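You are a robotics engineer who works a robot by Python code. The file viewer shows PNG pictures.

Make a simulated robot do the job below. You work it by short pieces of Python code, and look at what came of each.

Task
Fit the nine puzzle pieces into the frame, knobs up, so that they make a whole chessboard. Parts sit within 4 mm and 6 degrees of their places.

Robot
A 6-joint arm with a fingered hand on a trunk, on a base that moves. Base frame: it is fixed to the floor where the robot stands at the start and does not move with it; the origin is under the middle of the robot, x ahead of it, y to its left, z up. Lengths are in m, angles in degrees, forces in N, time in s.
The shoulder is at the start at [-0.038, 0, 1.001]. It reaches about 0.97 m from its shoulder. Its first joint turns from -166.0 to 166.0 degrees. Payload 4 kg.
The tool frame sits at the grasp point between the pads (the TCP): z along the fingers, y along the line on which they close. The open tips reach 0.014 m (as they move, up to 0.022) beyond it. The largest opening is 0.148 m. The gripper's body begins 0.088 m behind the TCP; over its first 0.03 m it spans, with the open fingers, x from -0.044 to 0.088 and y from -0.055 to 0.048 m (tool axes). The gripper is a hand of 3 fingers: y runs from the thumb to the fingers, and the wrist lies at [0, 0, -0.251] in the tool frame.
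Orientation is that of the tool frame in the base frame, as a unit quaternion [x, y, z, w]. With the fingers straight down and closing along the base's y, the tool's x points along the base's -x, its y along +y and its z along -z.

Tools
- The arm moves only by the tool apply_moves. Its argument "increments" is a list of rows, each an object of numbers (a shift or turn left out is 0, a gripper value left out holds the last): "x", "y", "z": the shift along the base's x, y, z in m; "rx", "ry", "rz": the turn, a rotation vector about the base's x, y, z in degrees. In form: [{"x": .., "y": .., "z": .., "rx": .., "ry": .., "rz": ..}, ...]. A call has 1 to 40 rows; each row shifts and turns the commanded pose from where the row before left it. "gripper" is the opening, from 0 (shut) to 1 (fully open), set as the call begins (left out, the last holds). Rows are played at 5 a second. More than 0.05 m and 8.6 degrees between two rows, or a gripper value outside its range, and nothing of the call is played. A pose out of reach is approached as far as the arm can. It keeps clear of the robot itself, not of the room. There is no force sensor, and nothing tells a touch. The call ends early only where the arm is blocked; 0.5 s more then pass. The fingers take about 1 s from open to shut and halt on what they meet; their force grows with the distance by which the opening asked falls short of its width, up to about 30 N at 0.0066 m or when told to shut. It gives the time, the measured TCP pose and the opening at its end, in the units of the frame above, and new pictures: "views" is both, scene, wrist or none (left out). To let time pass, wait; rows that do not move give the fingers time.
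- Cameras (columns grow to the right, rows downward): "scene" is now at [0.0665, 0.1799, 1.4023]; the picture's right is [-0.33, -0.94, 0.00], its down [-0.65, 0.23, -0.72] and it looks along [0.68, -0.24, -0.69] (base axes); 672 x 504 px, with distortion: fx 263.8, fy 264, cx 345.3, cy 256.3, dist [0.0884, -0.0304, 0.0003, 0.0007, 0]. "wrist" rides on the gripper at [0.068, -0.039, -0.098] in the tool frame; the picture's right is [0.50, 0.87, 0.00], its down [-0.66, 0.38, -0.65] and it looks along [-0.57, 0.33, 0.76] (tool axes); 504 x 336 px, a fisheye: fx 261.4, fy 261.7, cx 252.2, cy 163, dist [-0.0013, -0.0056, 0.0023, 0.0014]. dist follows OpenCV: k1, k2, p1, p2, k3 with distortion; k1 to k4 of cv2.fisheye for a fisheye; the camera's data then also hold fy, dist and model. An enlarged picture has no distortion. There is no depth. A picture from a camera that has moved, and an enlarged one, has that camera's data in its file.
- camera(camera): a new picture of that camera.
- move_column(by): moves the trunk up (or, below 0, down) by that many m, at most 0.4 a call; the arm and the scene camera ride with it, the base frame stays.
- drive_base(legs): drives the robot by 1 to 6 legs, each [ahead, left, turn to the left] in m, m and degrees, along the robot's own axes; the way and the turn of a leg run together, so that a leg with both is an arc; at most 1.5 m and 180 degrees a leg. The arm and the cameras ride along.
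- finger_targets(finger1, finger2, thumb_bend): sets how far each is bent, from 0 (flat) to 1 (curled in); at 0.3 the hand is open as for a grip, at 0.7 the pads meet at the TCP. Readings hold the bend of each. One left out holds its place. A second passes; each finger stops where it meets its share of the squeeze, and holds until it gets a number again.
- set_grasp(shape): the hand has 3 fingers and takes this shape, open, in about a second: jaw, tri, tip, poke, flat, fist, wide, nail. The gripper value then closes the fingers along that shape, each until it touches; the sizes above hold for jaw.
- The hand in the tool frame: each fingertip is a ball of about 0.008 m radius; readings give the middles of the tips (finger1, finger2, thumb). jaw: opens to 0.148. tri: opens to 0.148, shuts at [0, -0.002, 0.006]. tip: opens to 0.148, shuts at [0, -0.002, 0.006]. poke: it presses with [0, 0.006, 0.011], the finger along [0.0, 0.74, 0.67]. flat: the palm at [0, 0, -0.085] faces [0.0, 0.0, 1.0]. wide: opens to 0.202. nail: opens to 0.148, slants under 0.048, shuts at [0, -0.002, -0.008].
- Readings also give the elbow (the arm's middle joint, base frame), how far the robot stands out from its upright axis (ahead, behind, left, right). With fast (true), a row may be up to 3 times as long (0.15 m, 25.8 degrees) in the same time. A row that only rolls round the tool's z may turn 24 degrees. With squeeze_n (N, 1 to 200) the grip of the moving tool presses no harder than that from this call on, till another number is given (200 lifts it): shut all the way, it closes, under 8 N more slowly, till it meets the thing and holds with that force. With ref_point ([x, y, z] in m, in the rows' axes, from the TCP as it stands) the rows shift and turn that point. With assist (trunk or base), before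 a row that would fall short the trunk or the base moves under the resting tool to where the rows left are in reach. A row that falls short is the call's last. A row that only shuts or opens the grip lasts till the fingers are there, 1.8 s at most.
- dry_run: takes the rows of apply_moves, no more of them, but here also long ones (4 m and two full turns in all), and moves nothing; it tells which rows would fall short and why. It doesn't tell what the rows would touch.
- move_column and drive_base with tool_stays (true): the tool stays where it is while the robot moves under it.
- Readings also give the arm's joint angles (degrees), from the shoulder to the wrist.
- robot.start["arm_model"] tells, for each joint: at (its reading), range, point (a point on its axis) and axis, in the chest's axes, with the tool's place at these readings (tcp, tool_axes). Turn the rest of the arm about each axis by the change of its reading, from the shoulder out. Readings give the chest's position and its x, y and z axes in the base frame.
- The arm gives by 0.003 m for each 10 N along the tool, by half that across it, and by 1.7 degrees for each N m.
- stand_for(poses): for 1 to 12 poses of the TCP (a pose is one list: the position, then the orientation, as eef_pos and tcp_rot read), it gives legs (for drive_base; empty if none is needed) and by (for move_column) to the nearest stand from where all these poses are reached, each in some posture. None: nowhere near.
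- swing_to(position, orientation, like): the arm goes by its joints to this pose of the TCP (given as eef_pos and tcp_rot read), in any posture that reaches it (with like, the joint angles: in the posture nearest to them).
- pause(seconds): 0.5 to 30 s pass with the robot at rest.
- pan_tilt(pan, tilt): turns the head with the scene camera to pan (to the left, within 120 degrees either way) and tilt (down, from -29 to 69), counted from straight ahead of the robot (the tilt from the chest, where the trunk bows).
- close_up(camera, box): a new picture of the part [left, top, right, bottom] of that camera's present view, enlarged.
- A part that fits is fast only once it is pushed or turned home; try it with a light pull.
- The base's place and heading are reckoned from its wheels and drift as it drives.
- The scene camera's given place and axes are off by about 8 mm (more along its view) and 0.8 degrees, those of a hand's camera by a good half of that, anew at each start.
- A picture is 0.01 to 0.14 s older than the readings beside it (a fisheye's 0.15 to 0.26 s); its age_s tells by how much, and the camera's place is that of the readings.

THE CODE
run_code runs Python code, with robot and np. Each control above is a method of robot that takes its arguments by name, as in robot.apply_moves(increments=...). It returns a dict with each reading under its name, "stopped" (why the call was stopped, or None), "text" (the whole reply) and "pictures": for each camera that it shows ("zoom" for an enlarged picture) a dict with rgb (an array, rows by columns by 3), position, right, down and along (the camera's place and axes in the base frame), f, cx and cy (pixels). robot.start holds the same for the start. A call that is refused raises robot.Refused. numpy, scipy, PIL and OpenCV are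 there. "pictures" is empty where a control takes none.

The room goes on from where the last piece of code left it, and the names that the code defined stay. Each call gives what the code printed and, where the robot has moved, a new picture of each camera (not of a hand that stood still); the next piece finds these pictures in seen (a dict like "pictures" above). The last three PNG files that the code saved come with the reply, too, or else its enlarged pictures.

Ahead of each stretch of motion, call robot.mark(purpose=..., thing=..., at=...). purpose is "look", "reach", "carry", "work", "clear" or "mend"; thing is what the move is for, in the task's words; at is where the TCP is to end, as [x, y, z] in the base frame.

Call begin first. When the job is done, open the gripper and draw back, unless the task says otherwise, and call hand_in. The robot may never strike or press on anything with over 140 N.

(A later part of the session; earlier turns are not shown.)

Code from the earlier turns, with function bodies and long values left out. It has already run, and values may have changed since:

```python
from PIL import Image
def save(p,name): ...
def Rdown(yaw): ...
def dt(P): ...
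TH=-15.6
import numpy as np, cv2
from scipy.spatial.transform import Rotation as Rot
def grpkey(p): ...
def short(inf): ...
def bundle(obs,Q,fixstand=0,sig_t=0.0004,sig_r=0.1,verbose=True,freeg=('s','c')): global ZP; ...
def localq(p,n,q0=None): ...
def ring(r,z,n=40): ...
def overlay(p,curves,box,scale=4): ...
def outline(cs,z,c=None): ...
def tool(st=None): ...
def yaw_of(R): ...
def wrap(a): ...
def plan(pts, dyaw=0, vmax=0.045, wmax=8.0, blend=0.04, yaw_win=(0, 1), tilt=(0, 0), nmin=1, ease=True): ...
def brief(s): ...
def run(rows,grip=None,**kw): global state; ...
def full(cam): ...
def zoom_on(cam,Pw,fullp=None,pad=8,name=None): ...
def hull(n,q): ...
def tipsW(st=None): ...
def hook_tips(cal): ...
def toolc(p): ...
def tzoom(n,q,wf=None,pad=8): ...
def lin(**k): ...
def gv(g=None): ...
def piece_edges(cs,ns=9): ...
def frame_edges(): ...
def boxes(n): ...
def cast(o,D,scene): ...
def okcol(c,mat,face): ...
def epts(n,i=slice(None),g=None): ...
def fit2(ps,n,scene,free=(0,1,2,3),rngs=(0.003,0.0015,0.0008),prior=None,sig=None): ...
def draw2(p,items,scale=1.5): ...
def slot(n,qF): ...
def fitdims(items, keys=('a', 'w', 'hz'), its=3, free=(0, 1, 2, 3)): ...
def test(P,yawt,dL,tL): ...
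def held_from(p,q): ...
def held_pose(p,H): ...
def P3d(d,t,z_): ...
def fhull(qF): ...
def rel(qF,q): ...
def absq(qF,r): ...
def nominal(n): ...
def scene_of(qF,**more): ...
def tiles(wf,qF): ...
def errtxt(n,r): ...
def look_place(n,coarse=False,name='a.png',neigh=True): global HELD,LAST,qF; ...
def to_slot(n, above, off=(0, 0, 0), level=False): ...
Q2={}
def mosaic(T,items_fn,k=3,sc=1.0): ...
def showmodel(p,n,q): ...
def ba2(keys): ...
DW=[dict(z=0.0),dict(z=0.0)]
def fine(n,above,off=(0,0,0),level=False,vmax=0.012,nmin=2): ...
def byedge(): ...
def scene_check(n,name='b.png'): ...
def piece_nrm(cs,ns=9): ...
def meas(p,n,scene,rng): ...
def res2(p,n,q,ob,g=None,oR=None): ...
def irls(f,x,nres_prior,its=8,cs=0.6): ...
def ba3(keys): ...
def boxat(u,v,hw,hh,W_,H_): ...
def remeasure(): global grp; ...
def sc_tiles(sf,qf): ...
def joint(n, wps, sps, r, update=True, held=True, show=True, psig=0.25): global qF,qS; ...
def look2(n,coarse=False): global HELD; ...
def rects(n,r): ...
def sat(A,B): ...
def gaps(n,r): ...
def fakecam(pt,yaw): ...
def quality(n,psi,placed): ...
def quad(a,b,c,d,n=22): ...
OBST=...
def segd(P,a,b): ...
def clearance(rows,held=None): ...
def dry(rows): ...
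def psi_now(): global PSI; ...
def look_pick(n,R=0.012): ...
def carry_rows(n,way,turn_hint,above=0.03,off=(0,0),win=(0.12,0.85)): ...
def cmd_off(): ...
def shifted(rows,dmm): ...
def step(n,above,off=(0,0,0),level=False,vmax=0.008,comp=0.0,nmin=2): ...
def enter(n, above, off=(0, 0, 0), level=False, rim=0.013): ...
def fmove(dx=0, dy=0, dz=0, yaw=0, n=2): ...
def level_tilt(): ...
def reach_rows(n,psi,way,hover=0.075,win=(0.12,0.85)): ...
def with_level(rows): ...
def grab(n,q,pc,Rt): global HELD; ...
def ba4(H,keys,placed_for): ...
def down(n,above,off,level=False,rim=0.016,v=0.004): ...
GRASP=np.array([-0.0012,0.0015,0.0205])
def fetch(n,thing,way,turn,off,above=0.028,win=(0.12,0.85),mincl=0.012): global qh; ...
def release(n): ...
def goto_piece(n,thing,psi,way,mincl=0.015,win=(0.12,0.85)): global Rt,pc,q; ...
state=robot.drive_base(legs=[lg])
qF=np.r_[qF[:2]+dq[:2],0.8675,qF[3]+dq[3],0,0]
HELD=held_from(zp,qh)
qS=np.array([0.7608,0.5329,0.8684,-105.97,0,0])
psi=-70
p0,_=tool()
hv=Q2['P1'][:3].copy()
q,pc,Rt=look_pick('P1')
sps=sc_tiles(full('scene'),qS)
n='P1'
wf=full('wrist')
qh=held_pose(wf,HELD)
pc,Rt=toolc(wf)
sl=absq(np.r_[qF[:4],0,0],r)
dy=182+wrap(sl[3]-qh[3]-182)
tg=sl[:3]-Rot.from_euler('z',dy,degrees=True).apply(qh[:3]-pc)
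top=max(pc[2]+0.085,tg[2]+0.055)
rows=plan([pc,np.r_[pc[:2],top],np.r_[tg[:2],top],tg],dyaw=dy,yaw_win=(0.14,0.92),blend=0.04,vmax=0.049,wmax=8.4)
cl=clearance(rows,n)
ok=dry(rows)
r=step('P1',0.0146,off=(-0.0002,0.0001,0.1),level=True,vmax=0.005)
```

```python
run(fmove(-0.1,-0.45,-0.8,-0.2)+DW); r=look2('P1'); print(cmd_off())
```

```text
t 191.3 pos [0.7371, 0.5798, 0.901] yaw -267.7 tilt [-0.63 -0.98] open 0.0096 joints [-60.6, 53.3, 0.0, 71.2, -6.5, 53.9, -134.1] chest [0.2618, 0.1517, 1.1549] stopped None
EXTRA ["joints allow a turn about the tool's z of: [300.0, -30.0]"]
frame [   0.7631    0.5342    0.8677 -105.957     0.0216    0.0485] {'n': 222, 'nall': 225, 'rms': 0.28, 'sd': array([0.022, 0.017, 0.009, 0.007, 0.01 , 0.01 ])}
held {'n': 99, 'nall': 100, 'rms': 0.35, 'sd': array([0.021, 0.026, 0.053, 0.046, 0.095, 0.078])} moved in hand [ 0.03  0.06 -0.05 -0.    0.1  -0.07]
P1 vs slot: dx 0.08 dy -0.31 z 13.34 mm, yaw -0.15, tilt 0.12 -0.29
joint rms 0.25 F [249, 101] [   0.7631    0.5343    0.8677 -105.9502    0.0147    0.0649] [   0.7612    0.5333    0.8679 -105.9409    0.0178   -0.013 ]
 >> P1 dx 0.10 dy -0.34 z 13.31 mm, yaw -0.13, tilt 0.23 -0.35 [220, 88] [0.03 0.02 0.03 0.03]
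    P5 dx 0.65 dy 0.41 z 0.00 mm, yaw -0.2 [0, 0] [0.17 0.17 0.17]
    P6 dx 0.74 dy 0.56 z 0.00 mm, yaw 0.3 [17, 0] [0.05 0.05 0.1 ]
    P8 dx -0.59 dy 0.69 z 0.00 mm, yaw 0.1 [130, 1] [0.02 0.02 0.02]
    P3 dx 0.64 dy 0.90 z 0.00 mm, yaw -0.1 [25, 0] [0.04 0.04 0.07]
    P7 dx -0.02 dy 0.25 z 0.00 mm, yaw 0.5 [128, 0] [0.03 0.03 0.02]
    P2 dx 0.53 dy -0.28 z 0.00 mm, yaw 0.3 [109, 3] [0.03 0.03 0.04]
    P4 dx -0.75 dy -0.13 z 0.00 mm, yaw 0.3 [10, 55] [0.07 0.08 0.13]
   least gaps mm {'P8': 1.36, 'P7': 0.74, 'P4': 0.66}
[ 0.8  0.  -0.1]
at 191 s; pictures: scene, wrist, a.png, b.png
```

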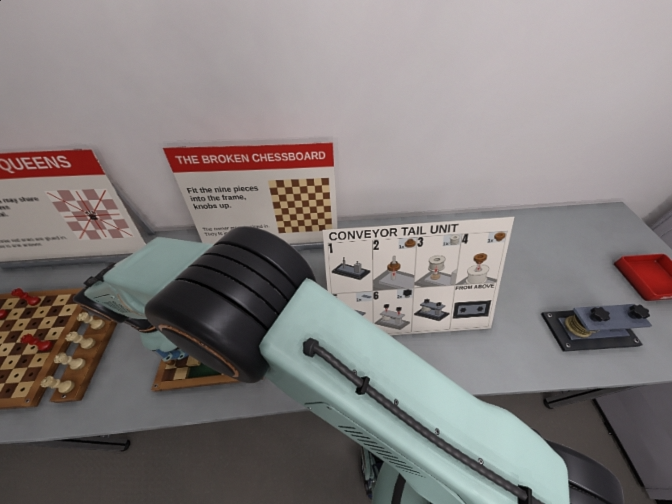

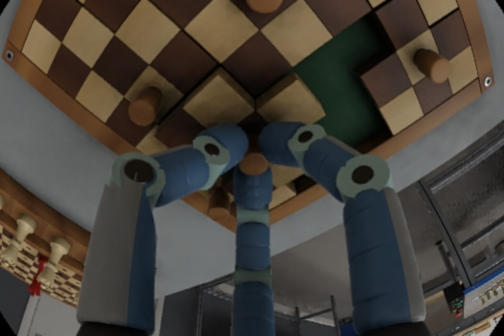

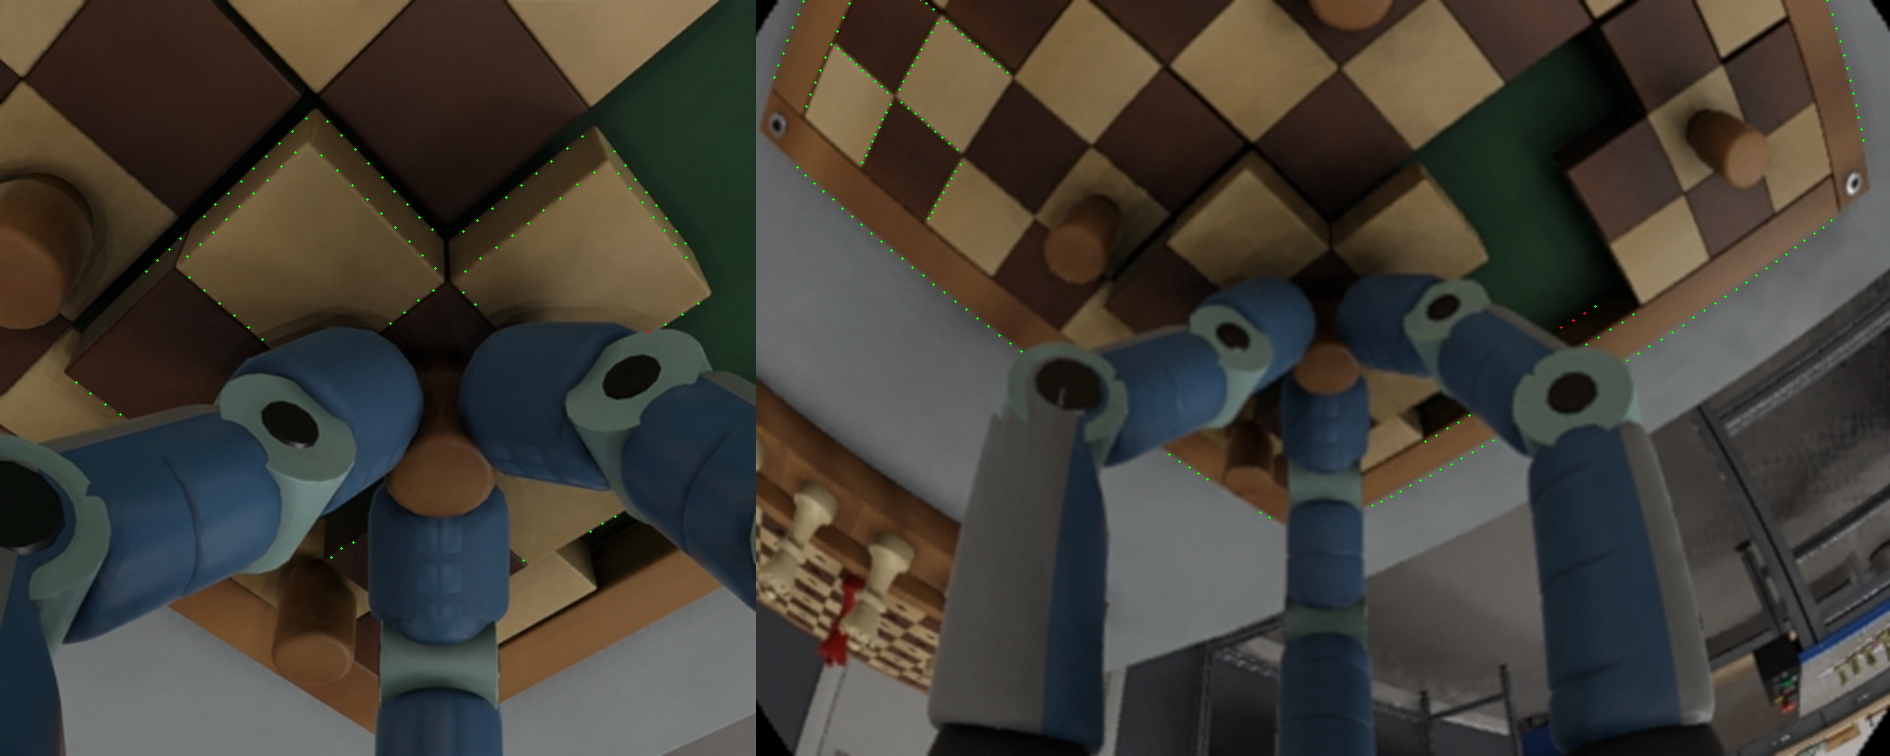

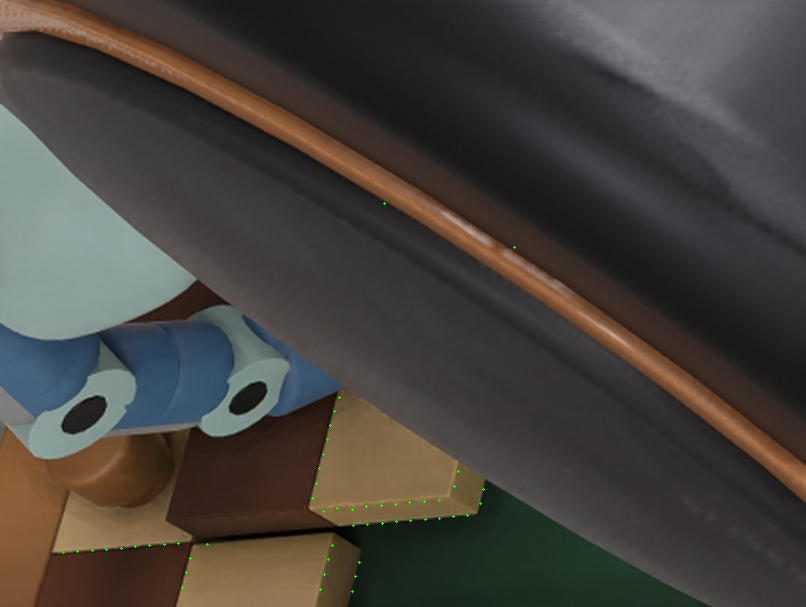

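```python
run(fmove(-0.15,0.12,-1.5,0,n=1)+[dict(z=-0.002)]*2+DW); r=look2('P1'); print(cmd_off())
```

```text
t 192.4 pos [0.7396, 0.5791, 0.8953] yaw -267.7 tilt [-0.63 -0.98] open 0.0096 joints [-60.5, 54.0, 0.0, 70.8, -6.5, 53.6, -134.1] chest [0.2618, 0.1517, 1.1549] stopped None
EXTRA ["joints allow a turn about the tool's z of: [300.0, -30.0]"]
frame [   0.7634    0.5348    0.8679 -105.8904    0.0515   -0.0029] {'n': 210, 'nall': 214, 'rms': 0.25, 'sd': array([0.021, 0.017, 0.009, 0.007, 0.009, 0.009])}
held {'n': 72, 'nall': 73, 'rms': 0.31, 'sd': array([0.036, 0.028, 0.057, 0.057, 0.084, 0.066])} moved in hand [-0.   -0.    0.03 -0.05  0.07 -0.17]
P1 vs slot: dx -0.67 dy 0.81 z 7.62 mm, yaw -0.22, tilt 0.12 -0.22
joint rms 0.24 F [239, 101] [   0.7634    0.5348    0.8679 -105.8887    0.0476    0.0084] [   0.7612    0.5334    0.8678 -105.8191    0.0551   -0.0648]
 >> P1 dx -0.63 dy 0.74 z 7.53 mm, yaw -0.08, tilt 0.20 -0.36 [160, 109] [0.03 0.03 0.04 0.04]
    P5 dx 0.65 dy 0.41 z 0.00 mm, yaw -0.2 [0, 0] [0.17 0.17 0.17]
    P6 dx 0.72 dy 0.57 z 0.00 mm, yaw 0.3 [16, 0] [0.05 0.05 0.1 ]
    P8 dx -0.60 dy 0.65 z 0.00 mm, yaw 0.0 [104, 1] [0.02 0.02 0.02]
    P3 dx 0.62 dy 0.93 z 0.00 mm, yaw -0.1 [24, 0] [0.04 0.04 0.07]
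    P7 dx -0.07 dy 0.36 z 0.00 mm, yaw 0.3 [98, 0] [0.02 0.03 0.02]
    P2 dx 0.59 dy -0.24 z 0.00 mm, yaw 0.3 [117, 5] [0.03 0.04 0.04]
    P4 dx -0.83 dy 0.11 z 0.00 mm, yaw 0.1 [26, 54] [0.06 0.04 0.11]
   least gaps mm {'P8': 0.57, 'P7': 0.34, 'P4': 0.3}
[-1.7  0.7 -0.4]
at 192 s; pictures: scene, wrist, a.png, b.png
```

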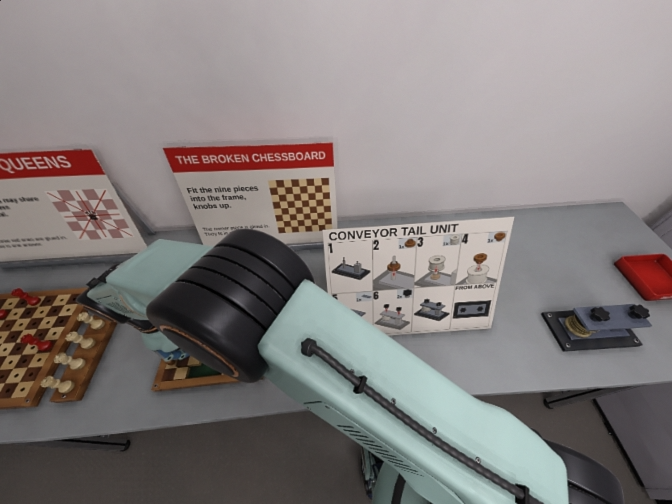

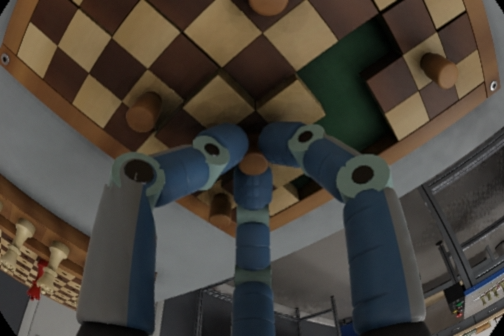

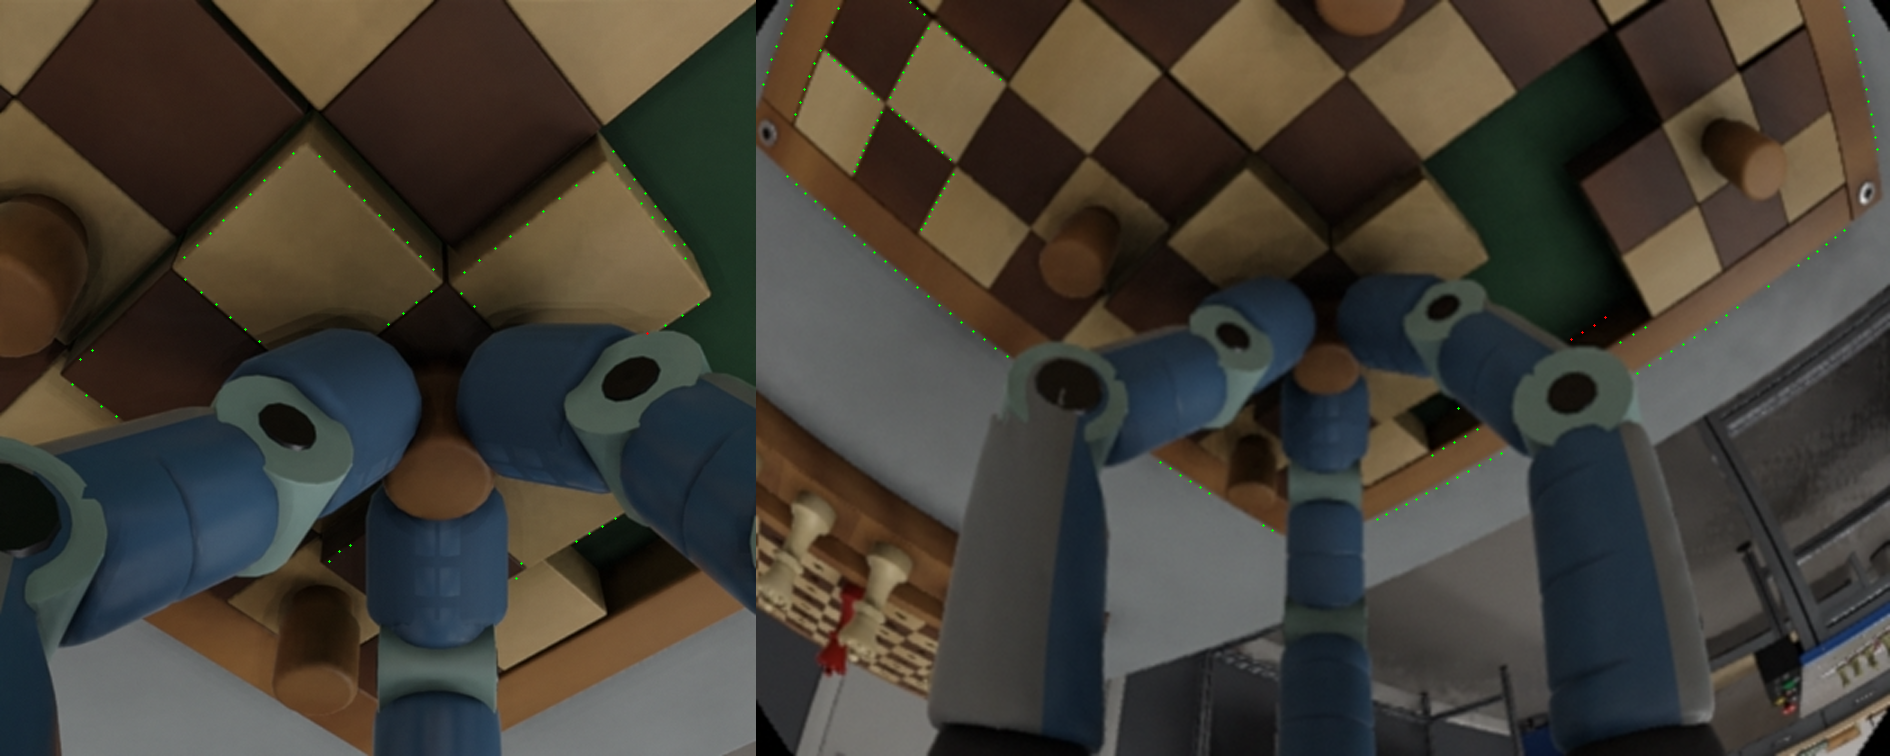

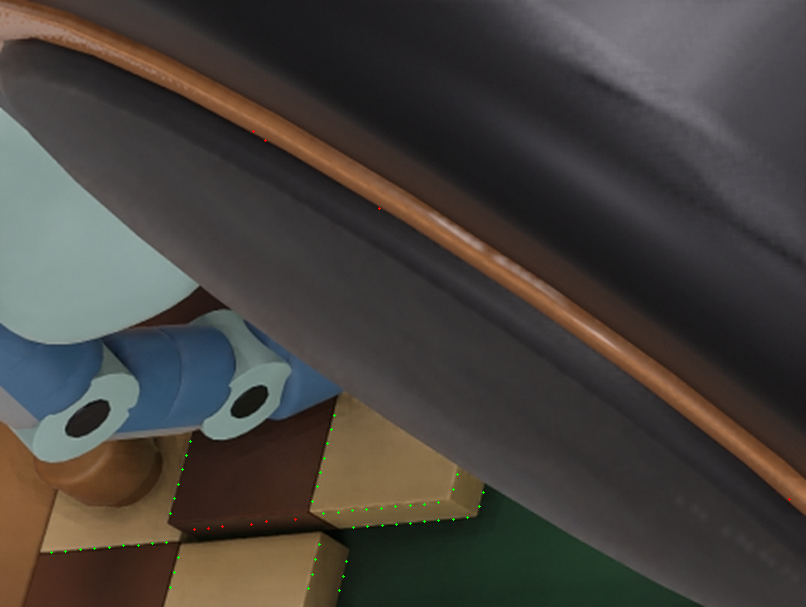

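```python
run(fmove(-0.45,-0.15,-6.8,0,n=3)+DW); r=look2('P1'); print(cmd_off())
```

```text
t 193.5 pos [0.7379, 0.5799, 0.8869] yaw -267.6 tilt [-0.55 -0.9 ] open 0.0096 joints [-60.5, 54.6, 0.0, 70.8, -6.5, 53.0, -134.1] chest [0.2618, 0.1517, 1.1549] stopped None
EXTRA ["joints allow a turn about the tool's z of: [300.0, -30.0]"]
frame [   0.7636    0.5332    0.868  -105.9408   -0.1637    0.0663] {'n': 203, 'nall': 205, 'rms': 0.27, 'sd': array([0.028, 0.02 , 0.013, 0.009, 0.008, 0.013])}
held {'n': 44, 'nall': 46, 'rms': 0.32, 'sd': array([0.064, 0.042, 0.099, 0.085, 0.118, 0.097])} moved in hand [ 0.09 -0.02  0.07 -0.27  0.03 -0.51]
P1 vs slot: dx -0.70 dy 0.89 z 1.35 mm, yaw -0.33, tilt 0.16 0.16
joint rms 0.23 F [230, 102] [   0.7636    0.5333    0.868  -105.9389   -0.1675    0.0756] [   0.761     0.533     0.8682 -105.8809    0.1006   -0.0166]
 >> P1 dx -0.67 dy 0.68 z 1.02 mm, yaw 0.05, tilt 0.09 0.08 [108, 97] [0.03 0.03 0.04 0.05]
    P5 dx 0.65 dy 0.41 z 0.00 mm, yaw -0.2 [0, 0] [0.17 0.17 0.17]
    P6 dx 0.69 dy 0.57 z 0.00 mm, yaw 0.4 [13, 0] [0.06 0.05 0.11]
    P8 dx -0.62 dy 0.66 z 0.00 mm, yaw 0.0 [105, 0] [0.02 0.02 0.03]
    P3 dx 0.61 dy 0.97 z 0.00 mm, yaw -0.1 [23, 0] [0.04 0.04 0.06]
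    P7 dx -0.09 dy 0.38 z 0.00 mm, yaw 0.3 [99, 0] [0.03 0.03 0.02]
    P2 dx 0.60 dy -0.24 z 0.00 mm, yaw 0.3 [122, 4] [0.03 0.04 0.04]
    P4 dx -0.81 dy 0.12 z 0.00 mm, yaw -0.1 [47, 57] [0.05 0.03 0.08]
   least gaps mm {'P8': 0.48, 'P7': 0.41, 'P4': 0.37}
[-0.1  0.9  1.3]
at 194 s; pictures: scene, wrist, a.png, b.png
```

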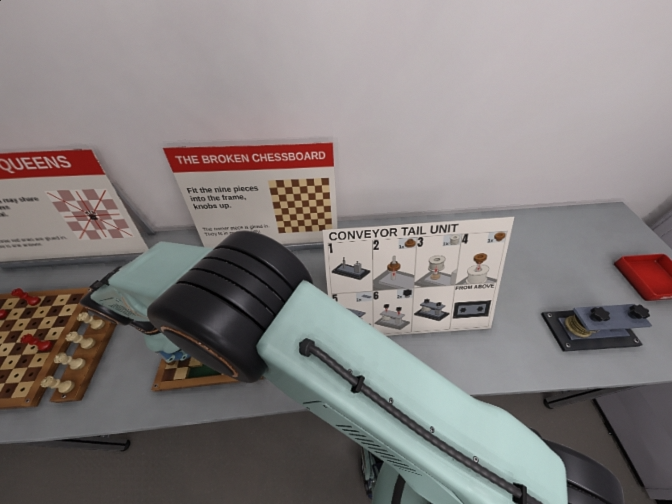

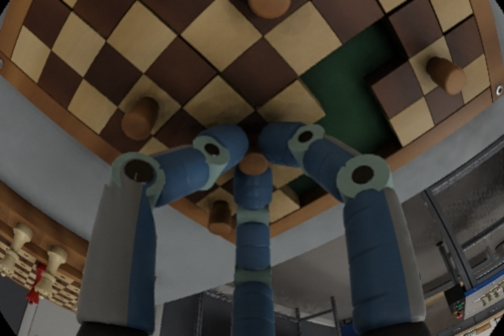

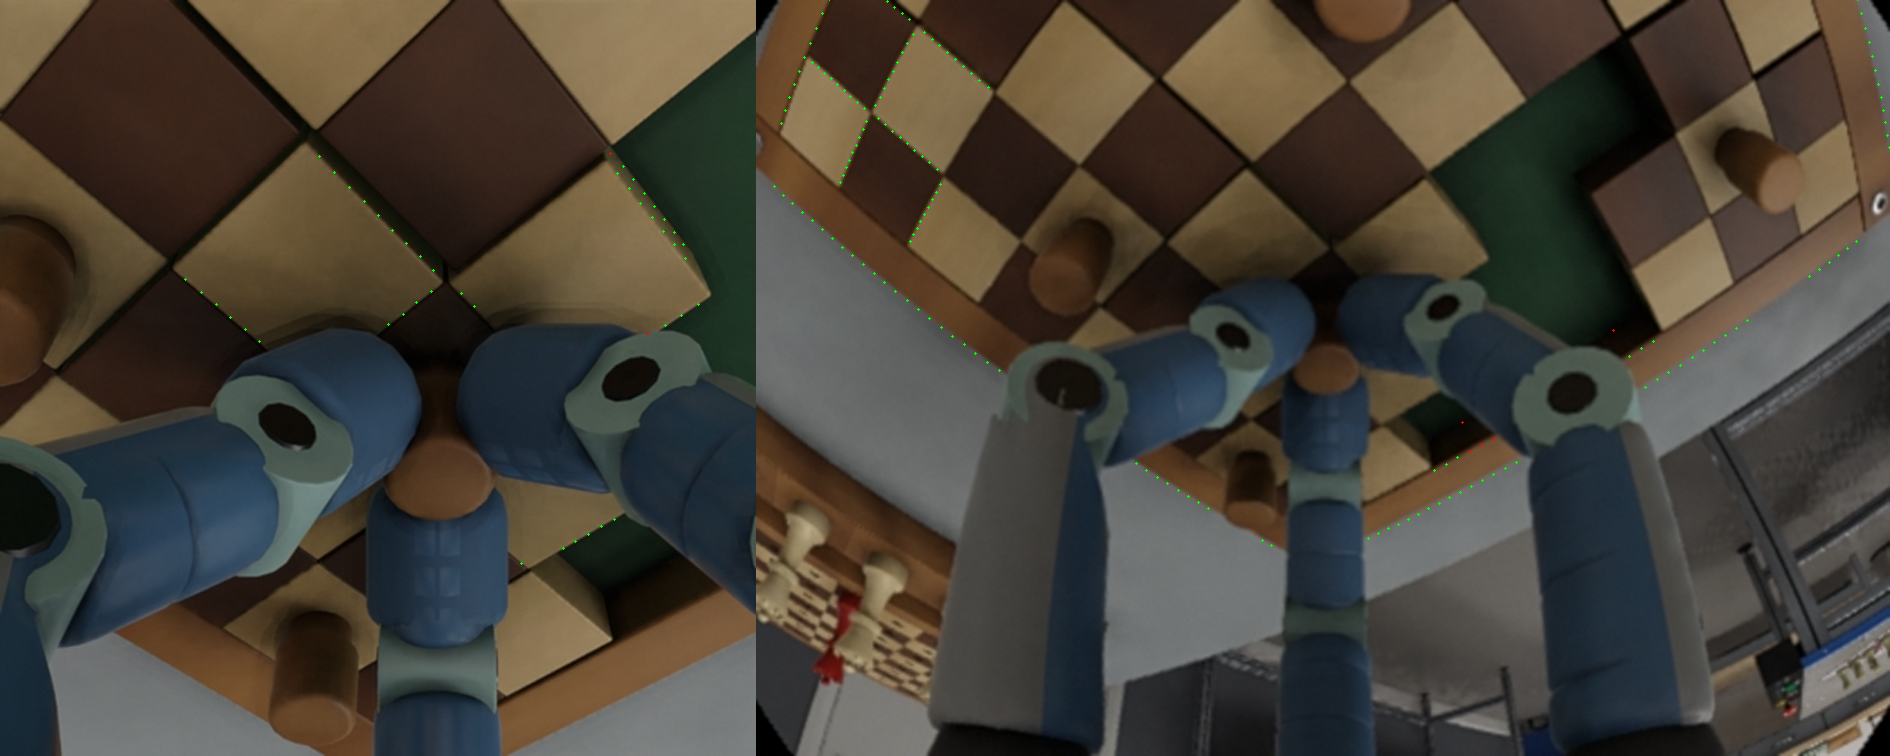

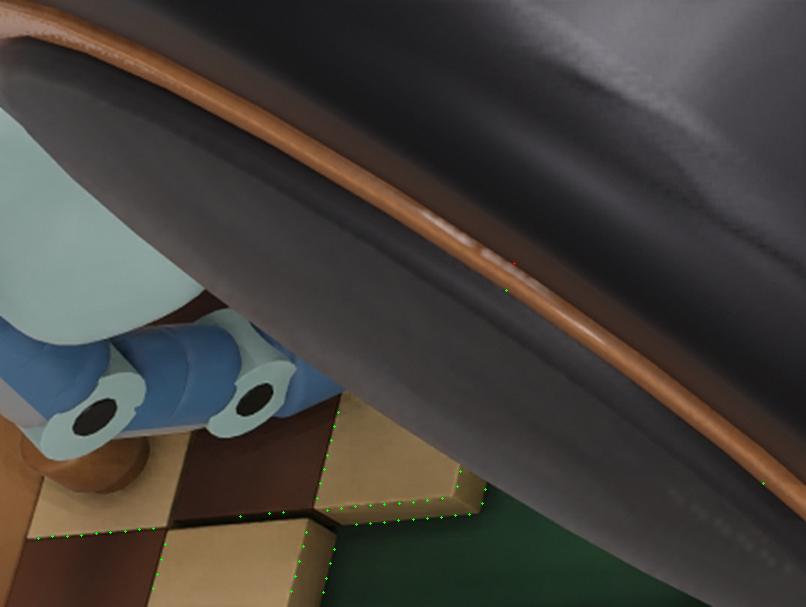

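```python
release('P1')
print(psi_now(), dt(tool()[0]), dt(Q2['P9'][:3]))
print({k:(np.round(np.min([dt(p) for p in v],0),3),np.round(np.max([dt(p) for p in v],0),3),v[:,2].max().round(3)) for k,v in OBST.items()})
for psi in (60,45,30,-28,-45):
    for way in ([(0.30,0.60,1.19),(0.481,0.33,1.19)],[(0.40,0.56,1.19),(0.481,0.31,1.19)]):
        p0,_=tool(); hv=Q2['P9'][:3].copy(); hv[2]=0.937; hv[:2]-=Rdown(psi+TH).apply(GRASP)[:2]
        rows=with_level(plan([p0,p0+[0,0,0.10],P3d(*way[0]),np.r_[hv[:2],1.19],hv],dyaw=psi-psi_now(),yaw_win=(0.12,0.7),blend=0.07,vmax=0.049))
        print(psi,way,end=' '); clearance(rows); print(dry(rows))
```

```text
t 194.5 pos [0.7378, 0.5799, 0.887] yaw -267.6 tilt [-0.55 -0.9 ] open 0.0275 joints [-60.5, 54.6, 0.0, 70.9, -6.5, 53.0, -134.1] chest [0.2617, 0.1516, 1.1549] stopped None
EXTRA ["joints allow a turn about the tool's z of: [300.0, -30.0]"]
joint rms 0.21 F [204, 100] [   0.7637    0.5333    0.8685 -105.9403   -0.1631    0.072 ] [   0.7611    0.5332    0.8682 -105.8513    0.0203   -0.0054]
    P5 dx 0.65 dy 0.41 z 0.00 mm, yaw -0.2 [0, 0] [0.17 0.17 0.17]
    P6 dx 0.66 dy 0.60 z 0.00 mm, yaw 0.4 [15, 0] [0.06 0.05 0.11]
    P8 dx -0.65 dy 0.70 z 0.00 mm, yaw -0.0 [81, 0] [0.03 0.02 0.03]
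    P3 dx 0.61 dy 0.97 z 0.00 mm, yaw -0.1 [24, 0] [0.04 0.04 0.06]
    P7 dx -0.10 dy 0.38 z 0.00 mm, yaw 0.3 [80, 0] [0.03 0.03 0.02]
    P2 dx 0.61 dy -0.22 z 0.00 mm, yaw 0.3 [107, 2] [0.03 0.04 0.04]
    P4 dx -0.72 dy 0.19 z 0.00 mm, yaw -0.0 [28, 37] [0.03 0.03 0.06]
    P1 dx -0.75 dy 0.80 z 0.00 mm, yaw -0.1 [56, 61] [0.03 0.03 0.04]
   gaps {'P8': 0.53, 'P7': 0.38, 'P4': 0.25}
108.0263620234649 [0.167 0.757] [0.483 0.299]
{'card': (array([0.165, 0.005]), array([0.385, 0.445]), np.float64(1.122)), 'sign': (array([0.47, 0.37]), array([0.56, 0.87]), np.float64(1.17)), 'wall': (array([ 0.595, -0.7  ]), array([0.595, 1.   ]), np.float64(1.6)), 'conveyor': (array([ 0.1 , -0.32]), array([ 0.18, -0.17]), np.float64(0.952)), 'tray': (array([ 0.22, -0.57]), array([ 0.35, -0.44]), np.float64(0.885)), 'spool': (array([0.32, 0.5 ]), array([0.37, 0.55]), np.float64(0.89))}
60 [(0.3, 0.6, 1.19), (0.481, 0.33, 1.19)] rows 22 clear {'card': (0.078, 'hand'), 'sign': (0.036, 'hand'), 'wall': (0.046, 'fore')} reach 0.684 yaw_rel -315..-307
True
60 [(0.4, 0.56, 1.19), (0.481, 0.31, 1.19)] rows 22 clear {'card': (0.078, 'hand'), 'sign': (0.036, 'hand'), 'wall': (0.046, 'fore')} reach 0.697 yaw_rel -313..-307
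True
45 [(0.3, 0.6, 1.19), (0.481, 0.33, 1.19)] rows 22 clear {'card': (0.078, 'hand'), 'sign': (0.036, 'hand'), 'wall': (0.047, 'fore')} reach 0.684 yaw_rel -327..-311
True
45 [(0.4, 0.56, 1.19), (0.481, 0.31, 1.19)] rows 22 clear {'card': (0.078, 'hand'), 'sign': (0.036, 'hand'), 'wall': (0.047, 'fore')} reach 0.697 yaw_rel -327..-311
True
30 [(0.3, 0.6, 1.19), (0.481, 0.33, 1.19)] rows 22 clear {'card': (0.077, 'hand'), 'sign': (0.036, 'hand'), 'wall': (0.047, 'fore')} reach 0.683 yaw_rel -342..-311
True
30 [(0.4, 0.56, 1.19), (0.481, 0.31, 1.19)] rows 22 clear {'card': (0.077, 'hand'), 'sign': (0.036, 'hand'), 'wall': (0.047, 'fore')} reach 0.697 yaw_rel -342..-311
True
-28 [(0.3, 0.6, 1.19), (0.481, 0.33, 1.19)] rows 32 clear {'card': (0.048, 'cam'), 'sign': (0.036, 'hand'), 'wall': (0.049, 'fore')} reach 0.682 yaw_rel -400..-311
True
-28 [(0.4, 0.56, 1.19), (0.481, 0.31, 1.19)] rows 32 clear {'card': (0.048, 'cam'), 'sign': (0.036, 'hand'), 'wall': (0.049, 'fore')} reach 0.697 yaw_rel -400..-311
True
-45 [(0.3, 0.6, 1.19), (0.481, 0.33, 1.19)] rows 36 clear {'card': (0.05, 'cam'), 'sign': (0.035, 'hand'), 'wall': (0.049, 'fore')} reach 0.682 yaw_rel -417..-311
True
-45 [(0.4, 0.56, 1.19), (0.481, 0.31, 1.19)] rows 36 clear {'card': (0.05, 'cam'), 'sign': (0.035, 'hand'), 'wall': (0.049, 'fore')} reach 0.697 yaw_rel -417..-310
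True
at 195 s; pictures: scene, wrist, 1276_zoom.png, 1277_zoom.png, 1278_zoom.png
```

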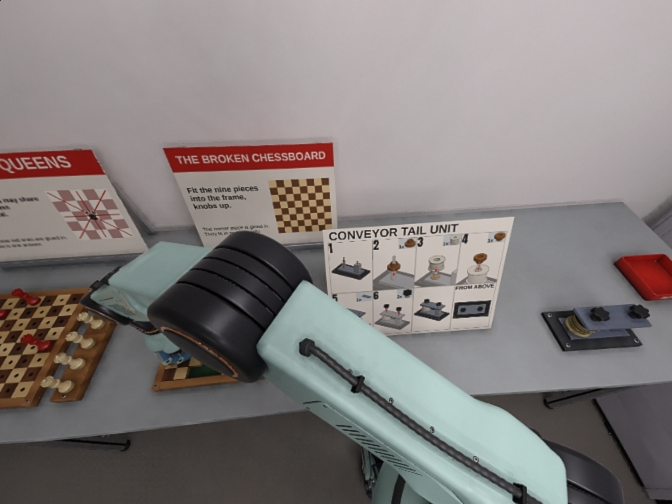

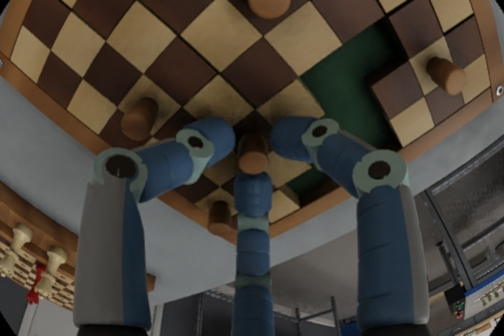

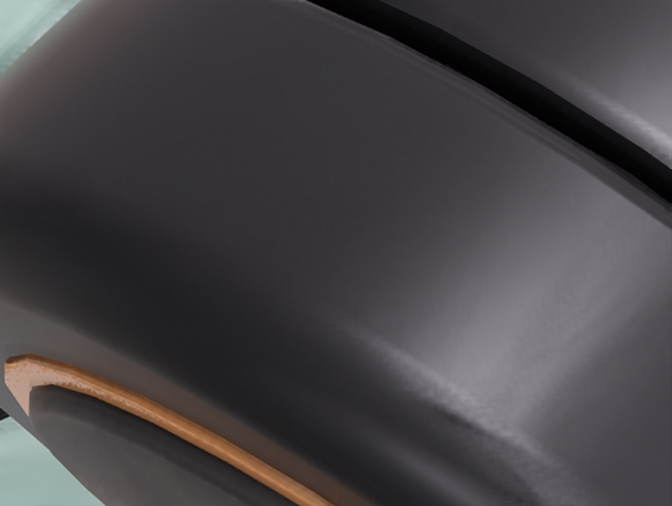

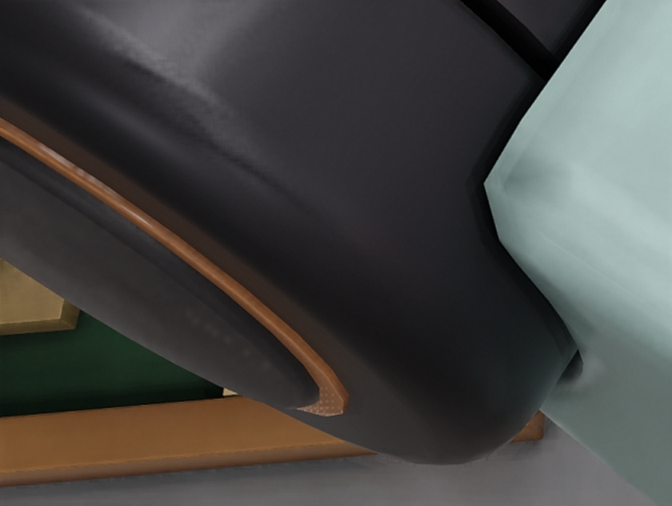

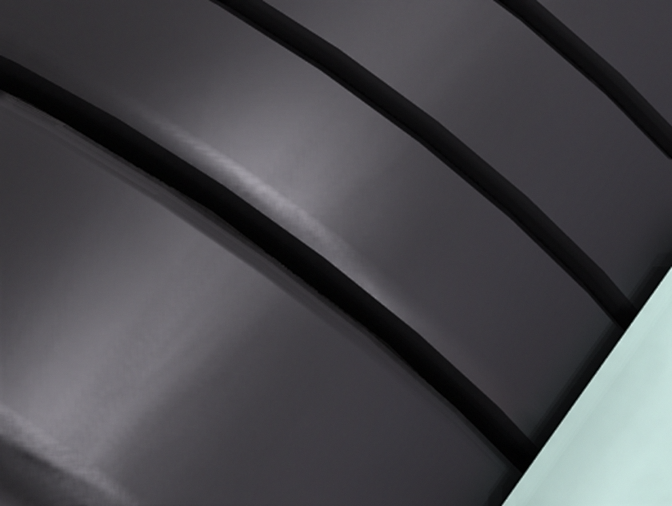

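```python
def p9_rows(psi,zc,w):
    p0,_=tool(); hv=Q2['P9'][:3].copy(); hv[2]=0.937; hv[:2]-=Rdown(psi+TH).apply(GRASP)[:2]
    return with_level(plan([p0,p0+[0,0,0.10],P3d(w[0],w[1],zc),np.r_[hv[:2],zc],hv],dyaw=psi-psi_now(),yaw_win=(0.12,0.7),blend=0.07,vmax=0.049))
for psi in (60,50):
  for zc in (1.06,1.10,1.14):
    for w in ((0.40,0.52),(0.42,0.48)):
        rows=p9_rows(psi,zc,w); print(psi,zc,w,end=' '); clearance(rows)
for k in ('card','sign'):
    P=OBST[k]; D=np.array([dt(p) for p in P])
    for z in (0.87,0.95,1.0,1.05,1.1): 
        m=np.abs(P[:,2]-z)<0.02; print(k,z,D[m].min(0).round(3),D[m].max(0).round(3))
```

```text
60 1.06 (0.4, 0.52) rows 18 clear {'card': (0.054, 'hand'), 'sign': (0.027, 'hand'), 'wall': (0.046, 'fore')} reach 0.647 yaw_rel -319..-307
60 1.06 (0.42, 0.48) rows 18 clear {'card': (0.049, 'hand'), 'sign': (0.026, 'hand'), 'wall': (0.046, 'fore')} reach 0.648 yaw_rel -319..-307
60 1.1 (0.4, 0.52) rows 19 clear {'card': (0.064, 'hand'), 'sign': (0.036, 'hand'), 'wall': (0.046, 'fore')} reach 0.656 yaw_rel -317..-307
60 1.1 (0.42, 0.48) rows 19 clear {'card': (0.058, 'hand'), 'sign': (0.036, 'hand'), 'wall': (0.046, 'fore')} reach 0.658 yaw_rel -317..-307
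60 1.14 (0.4, 0.52) rows 20 clear {'card': (0.078, 'hand'), 'sign': (0.036, 'hand'), 'wall': (0.046, 'fore')} reach 0.669 yaw_rel -315..-307
60 1.14 (0.42, 0.48) rows 20 clear {'card': (0.067, 'hand'), 'sign': (0.036, 'hand'), 'wall': (0.046, 'fore')} reach 0.670 yaw_rel -315..-307
50 1.06 (0.4, 0.52) rows 18 clear {'card': (0.053, 'hand'), 'sign': (0.028, 'hand'), 'wall': (0.047, 'fore')} reach 0.647 yaw_rel -329..-311
50 1.06 (0.42, 0.48) rows 18 clear {'card': (0.049, 'hand'), 'sign': (0.026, 'hand'), 'wall': (0.047, 'fore')} reach 0.648 yaw_rel -329..-312
50 1.1 (0.4, 0.52) rows 19 clear {'card': (0.064, 'hand'), 'sign': (0.036, 'hand'), 'wall': (0.047, 'fore')} reach 0.656 yaw_rel -326..-311
50 1.1 (0.42, 0.48) rows 19 clear {'card': (0.058, 'hand'), 'sign': (0.036, 'hand'), 'wall': (0.047, 'fore')} reach 0.657 yaw_rel -326..-311
50 1.14 (0.4, 0.52) rows 20 clear {'card': (0.078, 'hand'), 'sign': (0.036, 'hand'), 'wall': (0.047, 'fore')} reach 0.669 yaw_rel -324..-311
50 1.14 (0.42, 0.48) rows 20 clear {'card': (0.067, 'hand'), 'sign': (0.036, 'hand'), 'wall': (0.047, 'fore')} reach 0.670 yaw_rel -324..-311
card 0.87 [0.165 0.005] [0.385 0.445]
card 0.95 [0.21  0.005] [0.357 0.443]
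card 1.0 [0.236 0.005] [0.34  0.442]
card 1.05 [0.255 0.005] [0.328 0.442]
card 1.1 [0.281 0.005] [0.312 0.441]
sign 0.87 [0.47 0.37] [0.5  0.87]
sign 0.95 [0.496 0.39 ] [0.5  0.87]
sign 1.0 [0.509 0.39 ] [0.517 0.87 ]
sign 1.05 [0.521 0.39 ] [0.53 0.87]
sign 1.1 [0.539 0.39 ] [0.543 0.87 ]
at 195 s; pictures: none, as the robot has not moved
```

```python
rows=p9_rows(55,1.14,(0.40,0.52)); cl=clearance(rows); ok=dry(rows)
print([ (round(r['x'],3),round(r['y'],3),round(r['z'],3),round(r['rx'],1),round(r['ry'],1),round(r['rz'],1)) for r in rows])
assert ok and cl>0.03
robot.mark(purpose='reach',thing='puzzle piece',at=[float(x) for x in Q2['P9'][:3]+[0,0,0.02]])
run(rows+DW); q,pc,Rt=look_pick('P9')
sps=sc_tiles(full('scene'),qS); joint(None,[],sps,None,update=False); save(zoom_on('scene',fhull(qS),pad=2),'b.png')
```

```text
rows 20 clear {'card': (0.078, 'hand'), 'sign': (0.036, 'hand'), 'wall': (0.046, 'fore')} reach 0.669 yaw_rel -320..-311
[(0.0, 0.0, 0.017, 0.0, 0.0, -0.0), (0.0, -0.0, 0.036, 0.0, 0.0, -0.0), (0.007, -0.013, 0.045, 0.3, -0.2, -0.0), (0.019, -0.034, 0.027, 0.3, -0.2, -4.8), (0.021, -0.038, 0.02, 0.3, -0.2, -5.1), (0.021, -0.038, 0.02, 0.0, 0.0, -5.1), (0.021, -0.038, 0.02, 0.0, 0.0, -5.1), (0.021, -0.038, 0.02, 0.0, 0.0, -5.1), (0.021, -0.038, 0.02, 0.0, 0.0, -5.1), (0.018, -0.042, 0.016, 0.0, 0.0, -5.1), (0.012, -0.046, 0.009, 0.0, 0.0, -5.1), (0.006, -0.048, 0.002, 0.0, 0.0, -5.1), (0.004, -0.048, 0.0, 0.0, 0.0, -5.1), (0.004, -0.048, -0.001, 0.0, 0.0, -2.4), (0.004, -0.042, -0.02, 0.0, 0.0, -0.0), (0.001, -0.014, -0.045, 0.0, 0.0, -0.0), (0.0, -0.0, -0.048, 0.0, 0.0, -0.0), (0.0, 0.0, -0.048, 0.0, 0.0, -0.0), (0.0, 0.0, -0.029, 0.0, 0.0, -0.0), (0.0, 0.0, -0.012, 0.0, 0.0, -0.0)]
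t 199.1 pos [0.9165, 0.0527, 0.9376] yaw 39.5 tilt [-0.25  0.03] open 0.0273 joints [-8.0, 48.1, 0.0, 69.1, -0.9, 57.5, -137.1] chest [0.2617, 0.1517, 1.1549] stopped None
EXTRA ["joints allow a turn about the tool's z of: [310.0, -30.0]"]
P9 at [  0.9188   0.0584   0.8627 -84.1572   0.       0.    ] was [  0.9191   0.0543   0.8602 -84.3694   0.       0.    ] 0.89 {'n': 139, 'nall': 145, 'rms': 0.48, 'sd': array([0.031, 0.054, 0.125, 0.046])} tool [0.9176 0.0527 0.9373]
joint rms 0.26 F [0, 338] [   0.7637    0.5333    0.8685 -105.9403    0.        0.    ] [   0.7608    0.5329    0.8685 -105.9185    0.0336    0.1111]
    P5 dx 0.63 dy 0.31 z 0.00 mm, yaw -0.3 [0, 55] [0.04 0.05 0.07]
    P6 dx 0.68 dy 0.33 z 0.00 mm, yaw 0.1 [0, 78] [0.03 0.03 0.04]
    P8 dx -0.61 dy 0.56 z 0.00 mm, yaw -0.0 [0, 91] [0.03 0.03 0.05]
    P3 dx 0.67 dy 1.00 z 0.00 mm, yaw -0.1 [0, 118] [0.04 0.03 0.05]
    P7 dx -0.18 dy 0.31 z 0.00 mm, yaw 0.4 [0, 296] [0.03 0.02 0.03]
    P2 dx 0.38 dy -0.05 z 0.00 mm, yaw 0.2 [0, 120] [0.04 0.03 0.04]
    P4 dx -0.75 dy 0.17 z 0.00 mm, yaw -0.0 [0, 48] [0.04 0.04 0.06]
    P1 dx -0.88 dy 0.86 z 0.00 mm, yaw -0.2 [0, 254] [0.03 0.02 0.03]
at 199 s; pictures: scene, wrist, a.png, b.png
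```

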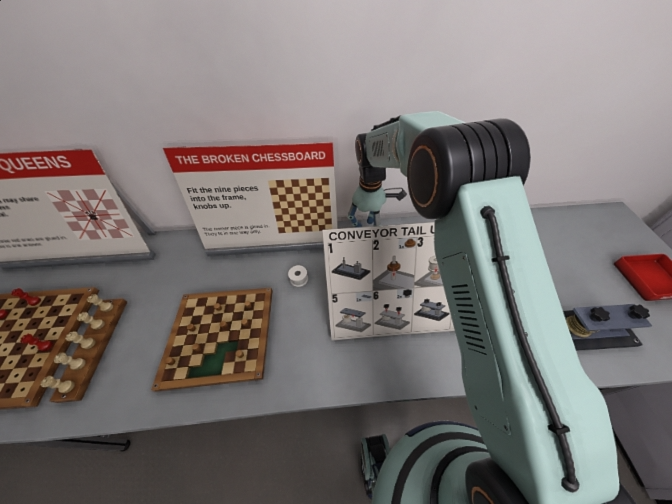

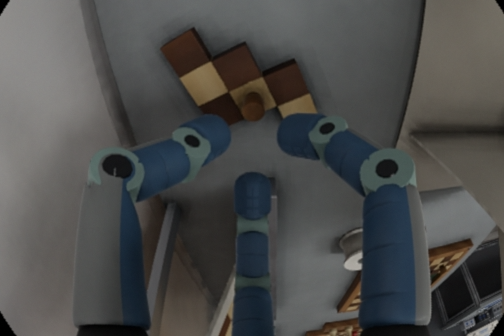

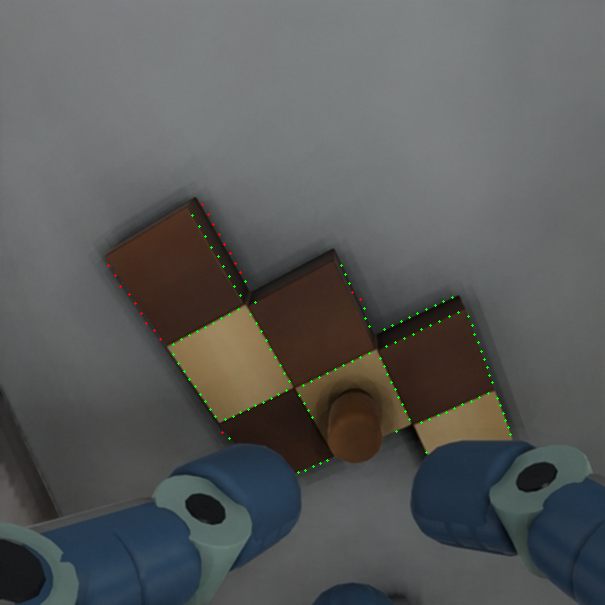

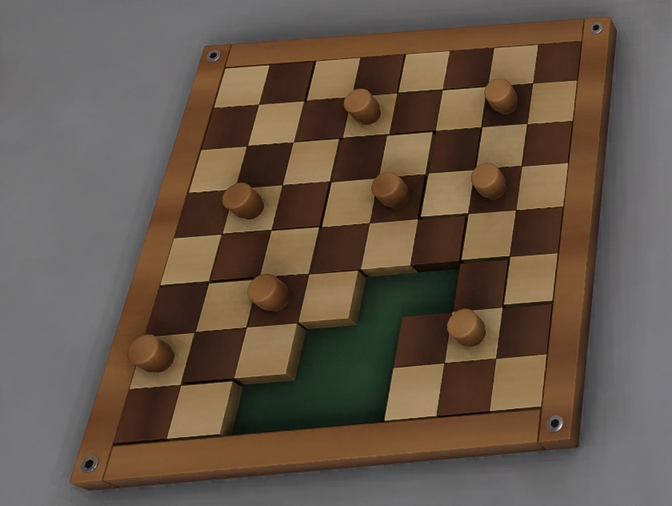

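```python
n='P9'
qh=grab(n,q,pc,Rt)
wf=full('wrist'); qh=held_pose(wf,HELD); pc,Rt=toolc(wf); r=nominal(n); r[:2]+=(-0.0001,0.0002); r[2]=0.028; sl=absq(np.r_[qF[:4],0,0],r)
dy=-202+wrap(sl[3]-qh[3]+202); tg=sl[:3]-Rot.from_euler('z',dy,degrees=True).apply(qh[:3]-pc); print('turn',dy,'psi at end',psi_now()+dy,tg,pc)
C={}
for zc in (1.12,1.15,1.18):
  for w0 in (0.15,0.2):
    rows=plan([pc,np.r_[pc[:2],zc],P3d(0.40,0.52,zc),tg+[0,0,0.09],tg],dyaw=dy,yaw_win=(w0,0.93),blend=0.07,vmax=0.049,wmax=8.4)
    print(zc,w0,end=' '); cl=clearance(rows,n); C[zc,w0]=(rows,cl,dry(rows))
```

```text
down by [ 0.0013  0.0038 -0.0542]
t 200.4 pos [0.9219, 0.0566, 0.8835] yaw 39.5 tilt [-0.29  0.14] open 0.0273 joints [-8.4, 53.4, 0.0, 68.2, -1.0, 53.1, -136.7] chest [0.2618, 0.1517, 1.1549] stopped None
EXTRA ["joints allow a turn about the tool's z of: [310.0, -30.0]"]
before closing [0.0011 0.0028 0.0225] 115 0.4
t 201.6 pos [0.9219, 0.0566, 0.8835] yaw 39.5 tilt [-0.25  0.03] open 0.0119 joints [-8.4, 53.4, 0.0, 68.2, -1.0, 53.1, -136.7] chest [0.2618, 0.1516, 1.1548] stopped None
EXTRA ["joints allow a turn about the tool's z of: [310.0, -30.0]"]
[[0.0118, 0.0072, 0.0048], [-0.01, 0.005, 0.0064], [0.0003, -0.012, 0.0045]]
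held [  0.9194   0.0593   0.8602 -85.4685   0.3443  -0.4946] {'n': 119, 'nall': 119, 'rms': 0.47, 'sd': array([0.036, 0.044, 0.088, 0.074, 0.163, 0.182])} in tool [-0.0005  0.0018  0.0225]
turn -200.47181543312217 psi at end -145.35630174670752 [0.6977 0.5407 0.9189] [0.9202 0.0575 0.8827]
1.12 0.15 rows 33 clear {'card': (0.029, 'piece'), 'sign': (0.028, 'hand'), 'wall': (0.045, 'fore')} reach 0.665 yaw_rel -205..47
1.12 0.2 rows 35 clear {'card': (0.03, 'piece'), 'sign': (0.028, 'hand'), 'wall': (0.045, 'fore')} reach 0.666 yaw_rel -205..47
1.15 0.15 rows 33 clear {'card': (0.036, 'piece'), 'sign': (0.028, 'hand'), 'wall': (0.045, 'fore')} reach 0.676 yaw_rel -205..47
1.15 0.2 rows 35 clear {'card': (0.036, 'piece'), 'sign': (0.028, 'hand'), 'wall': (0.045, 'fore')} reach 0.676 yaw_rel -205..47
1.18 0.15 rows 33 clear {'card': (0.041, 'piece'), 'sign': (0.028, 'hand'), 'wall': (0.045, 'fore')} reach 0.687 yaw_rel -205..47
1.18 0.2 rows 35 clear {'card': (0.041, 'piece'), 'sign': (0.028, 'hand'), 'wall': (0.045, 'fore')} reach 0.687 yaw_rel -205..47
at 202 s; pictures: scene, wrist, c.png
```

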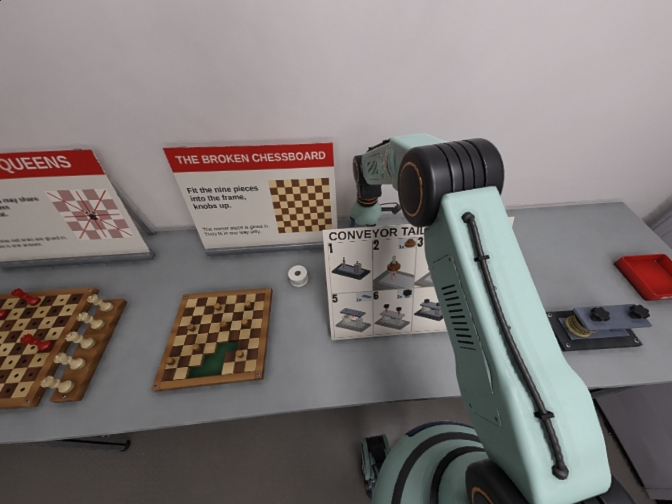

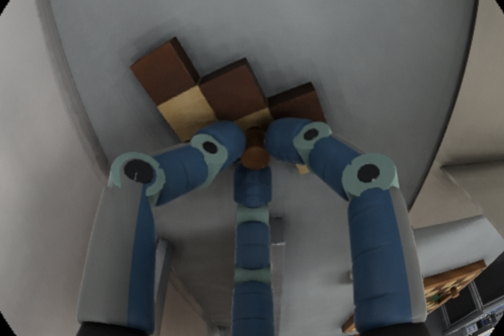

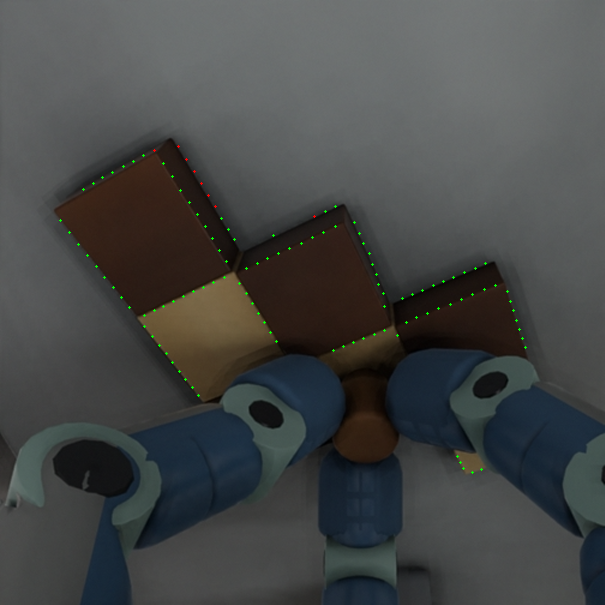

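```python
p=robot.close_up(camera='wrist',box=[205,112,305,192])['pictures']['zoom']
Image.fromarray(np.clip(p['rgb'].astype(float)*1.7,0,255).astype(np.uint8)).save('a.png')
T=np.array(state['fingertips'])*1e3; A=2*(T[1:,:2]-T[0,:2]); b=(T[1:,:2]**2).sum(1)-(T[0,:2]**2).sum(); c=np.linalg.solve(A,b); print(c,np.linalg.norm(T[0,:2]-c),state['bend'])
```

```text
[1.4817 0.3362] 12.392708539162657 [0.67, 0.68, 0.67]
at 202 s; pictures: a.png
```

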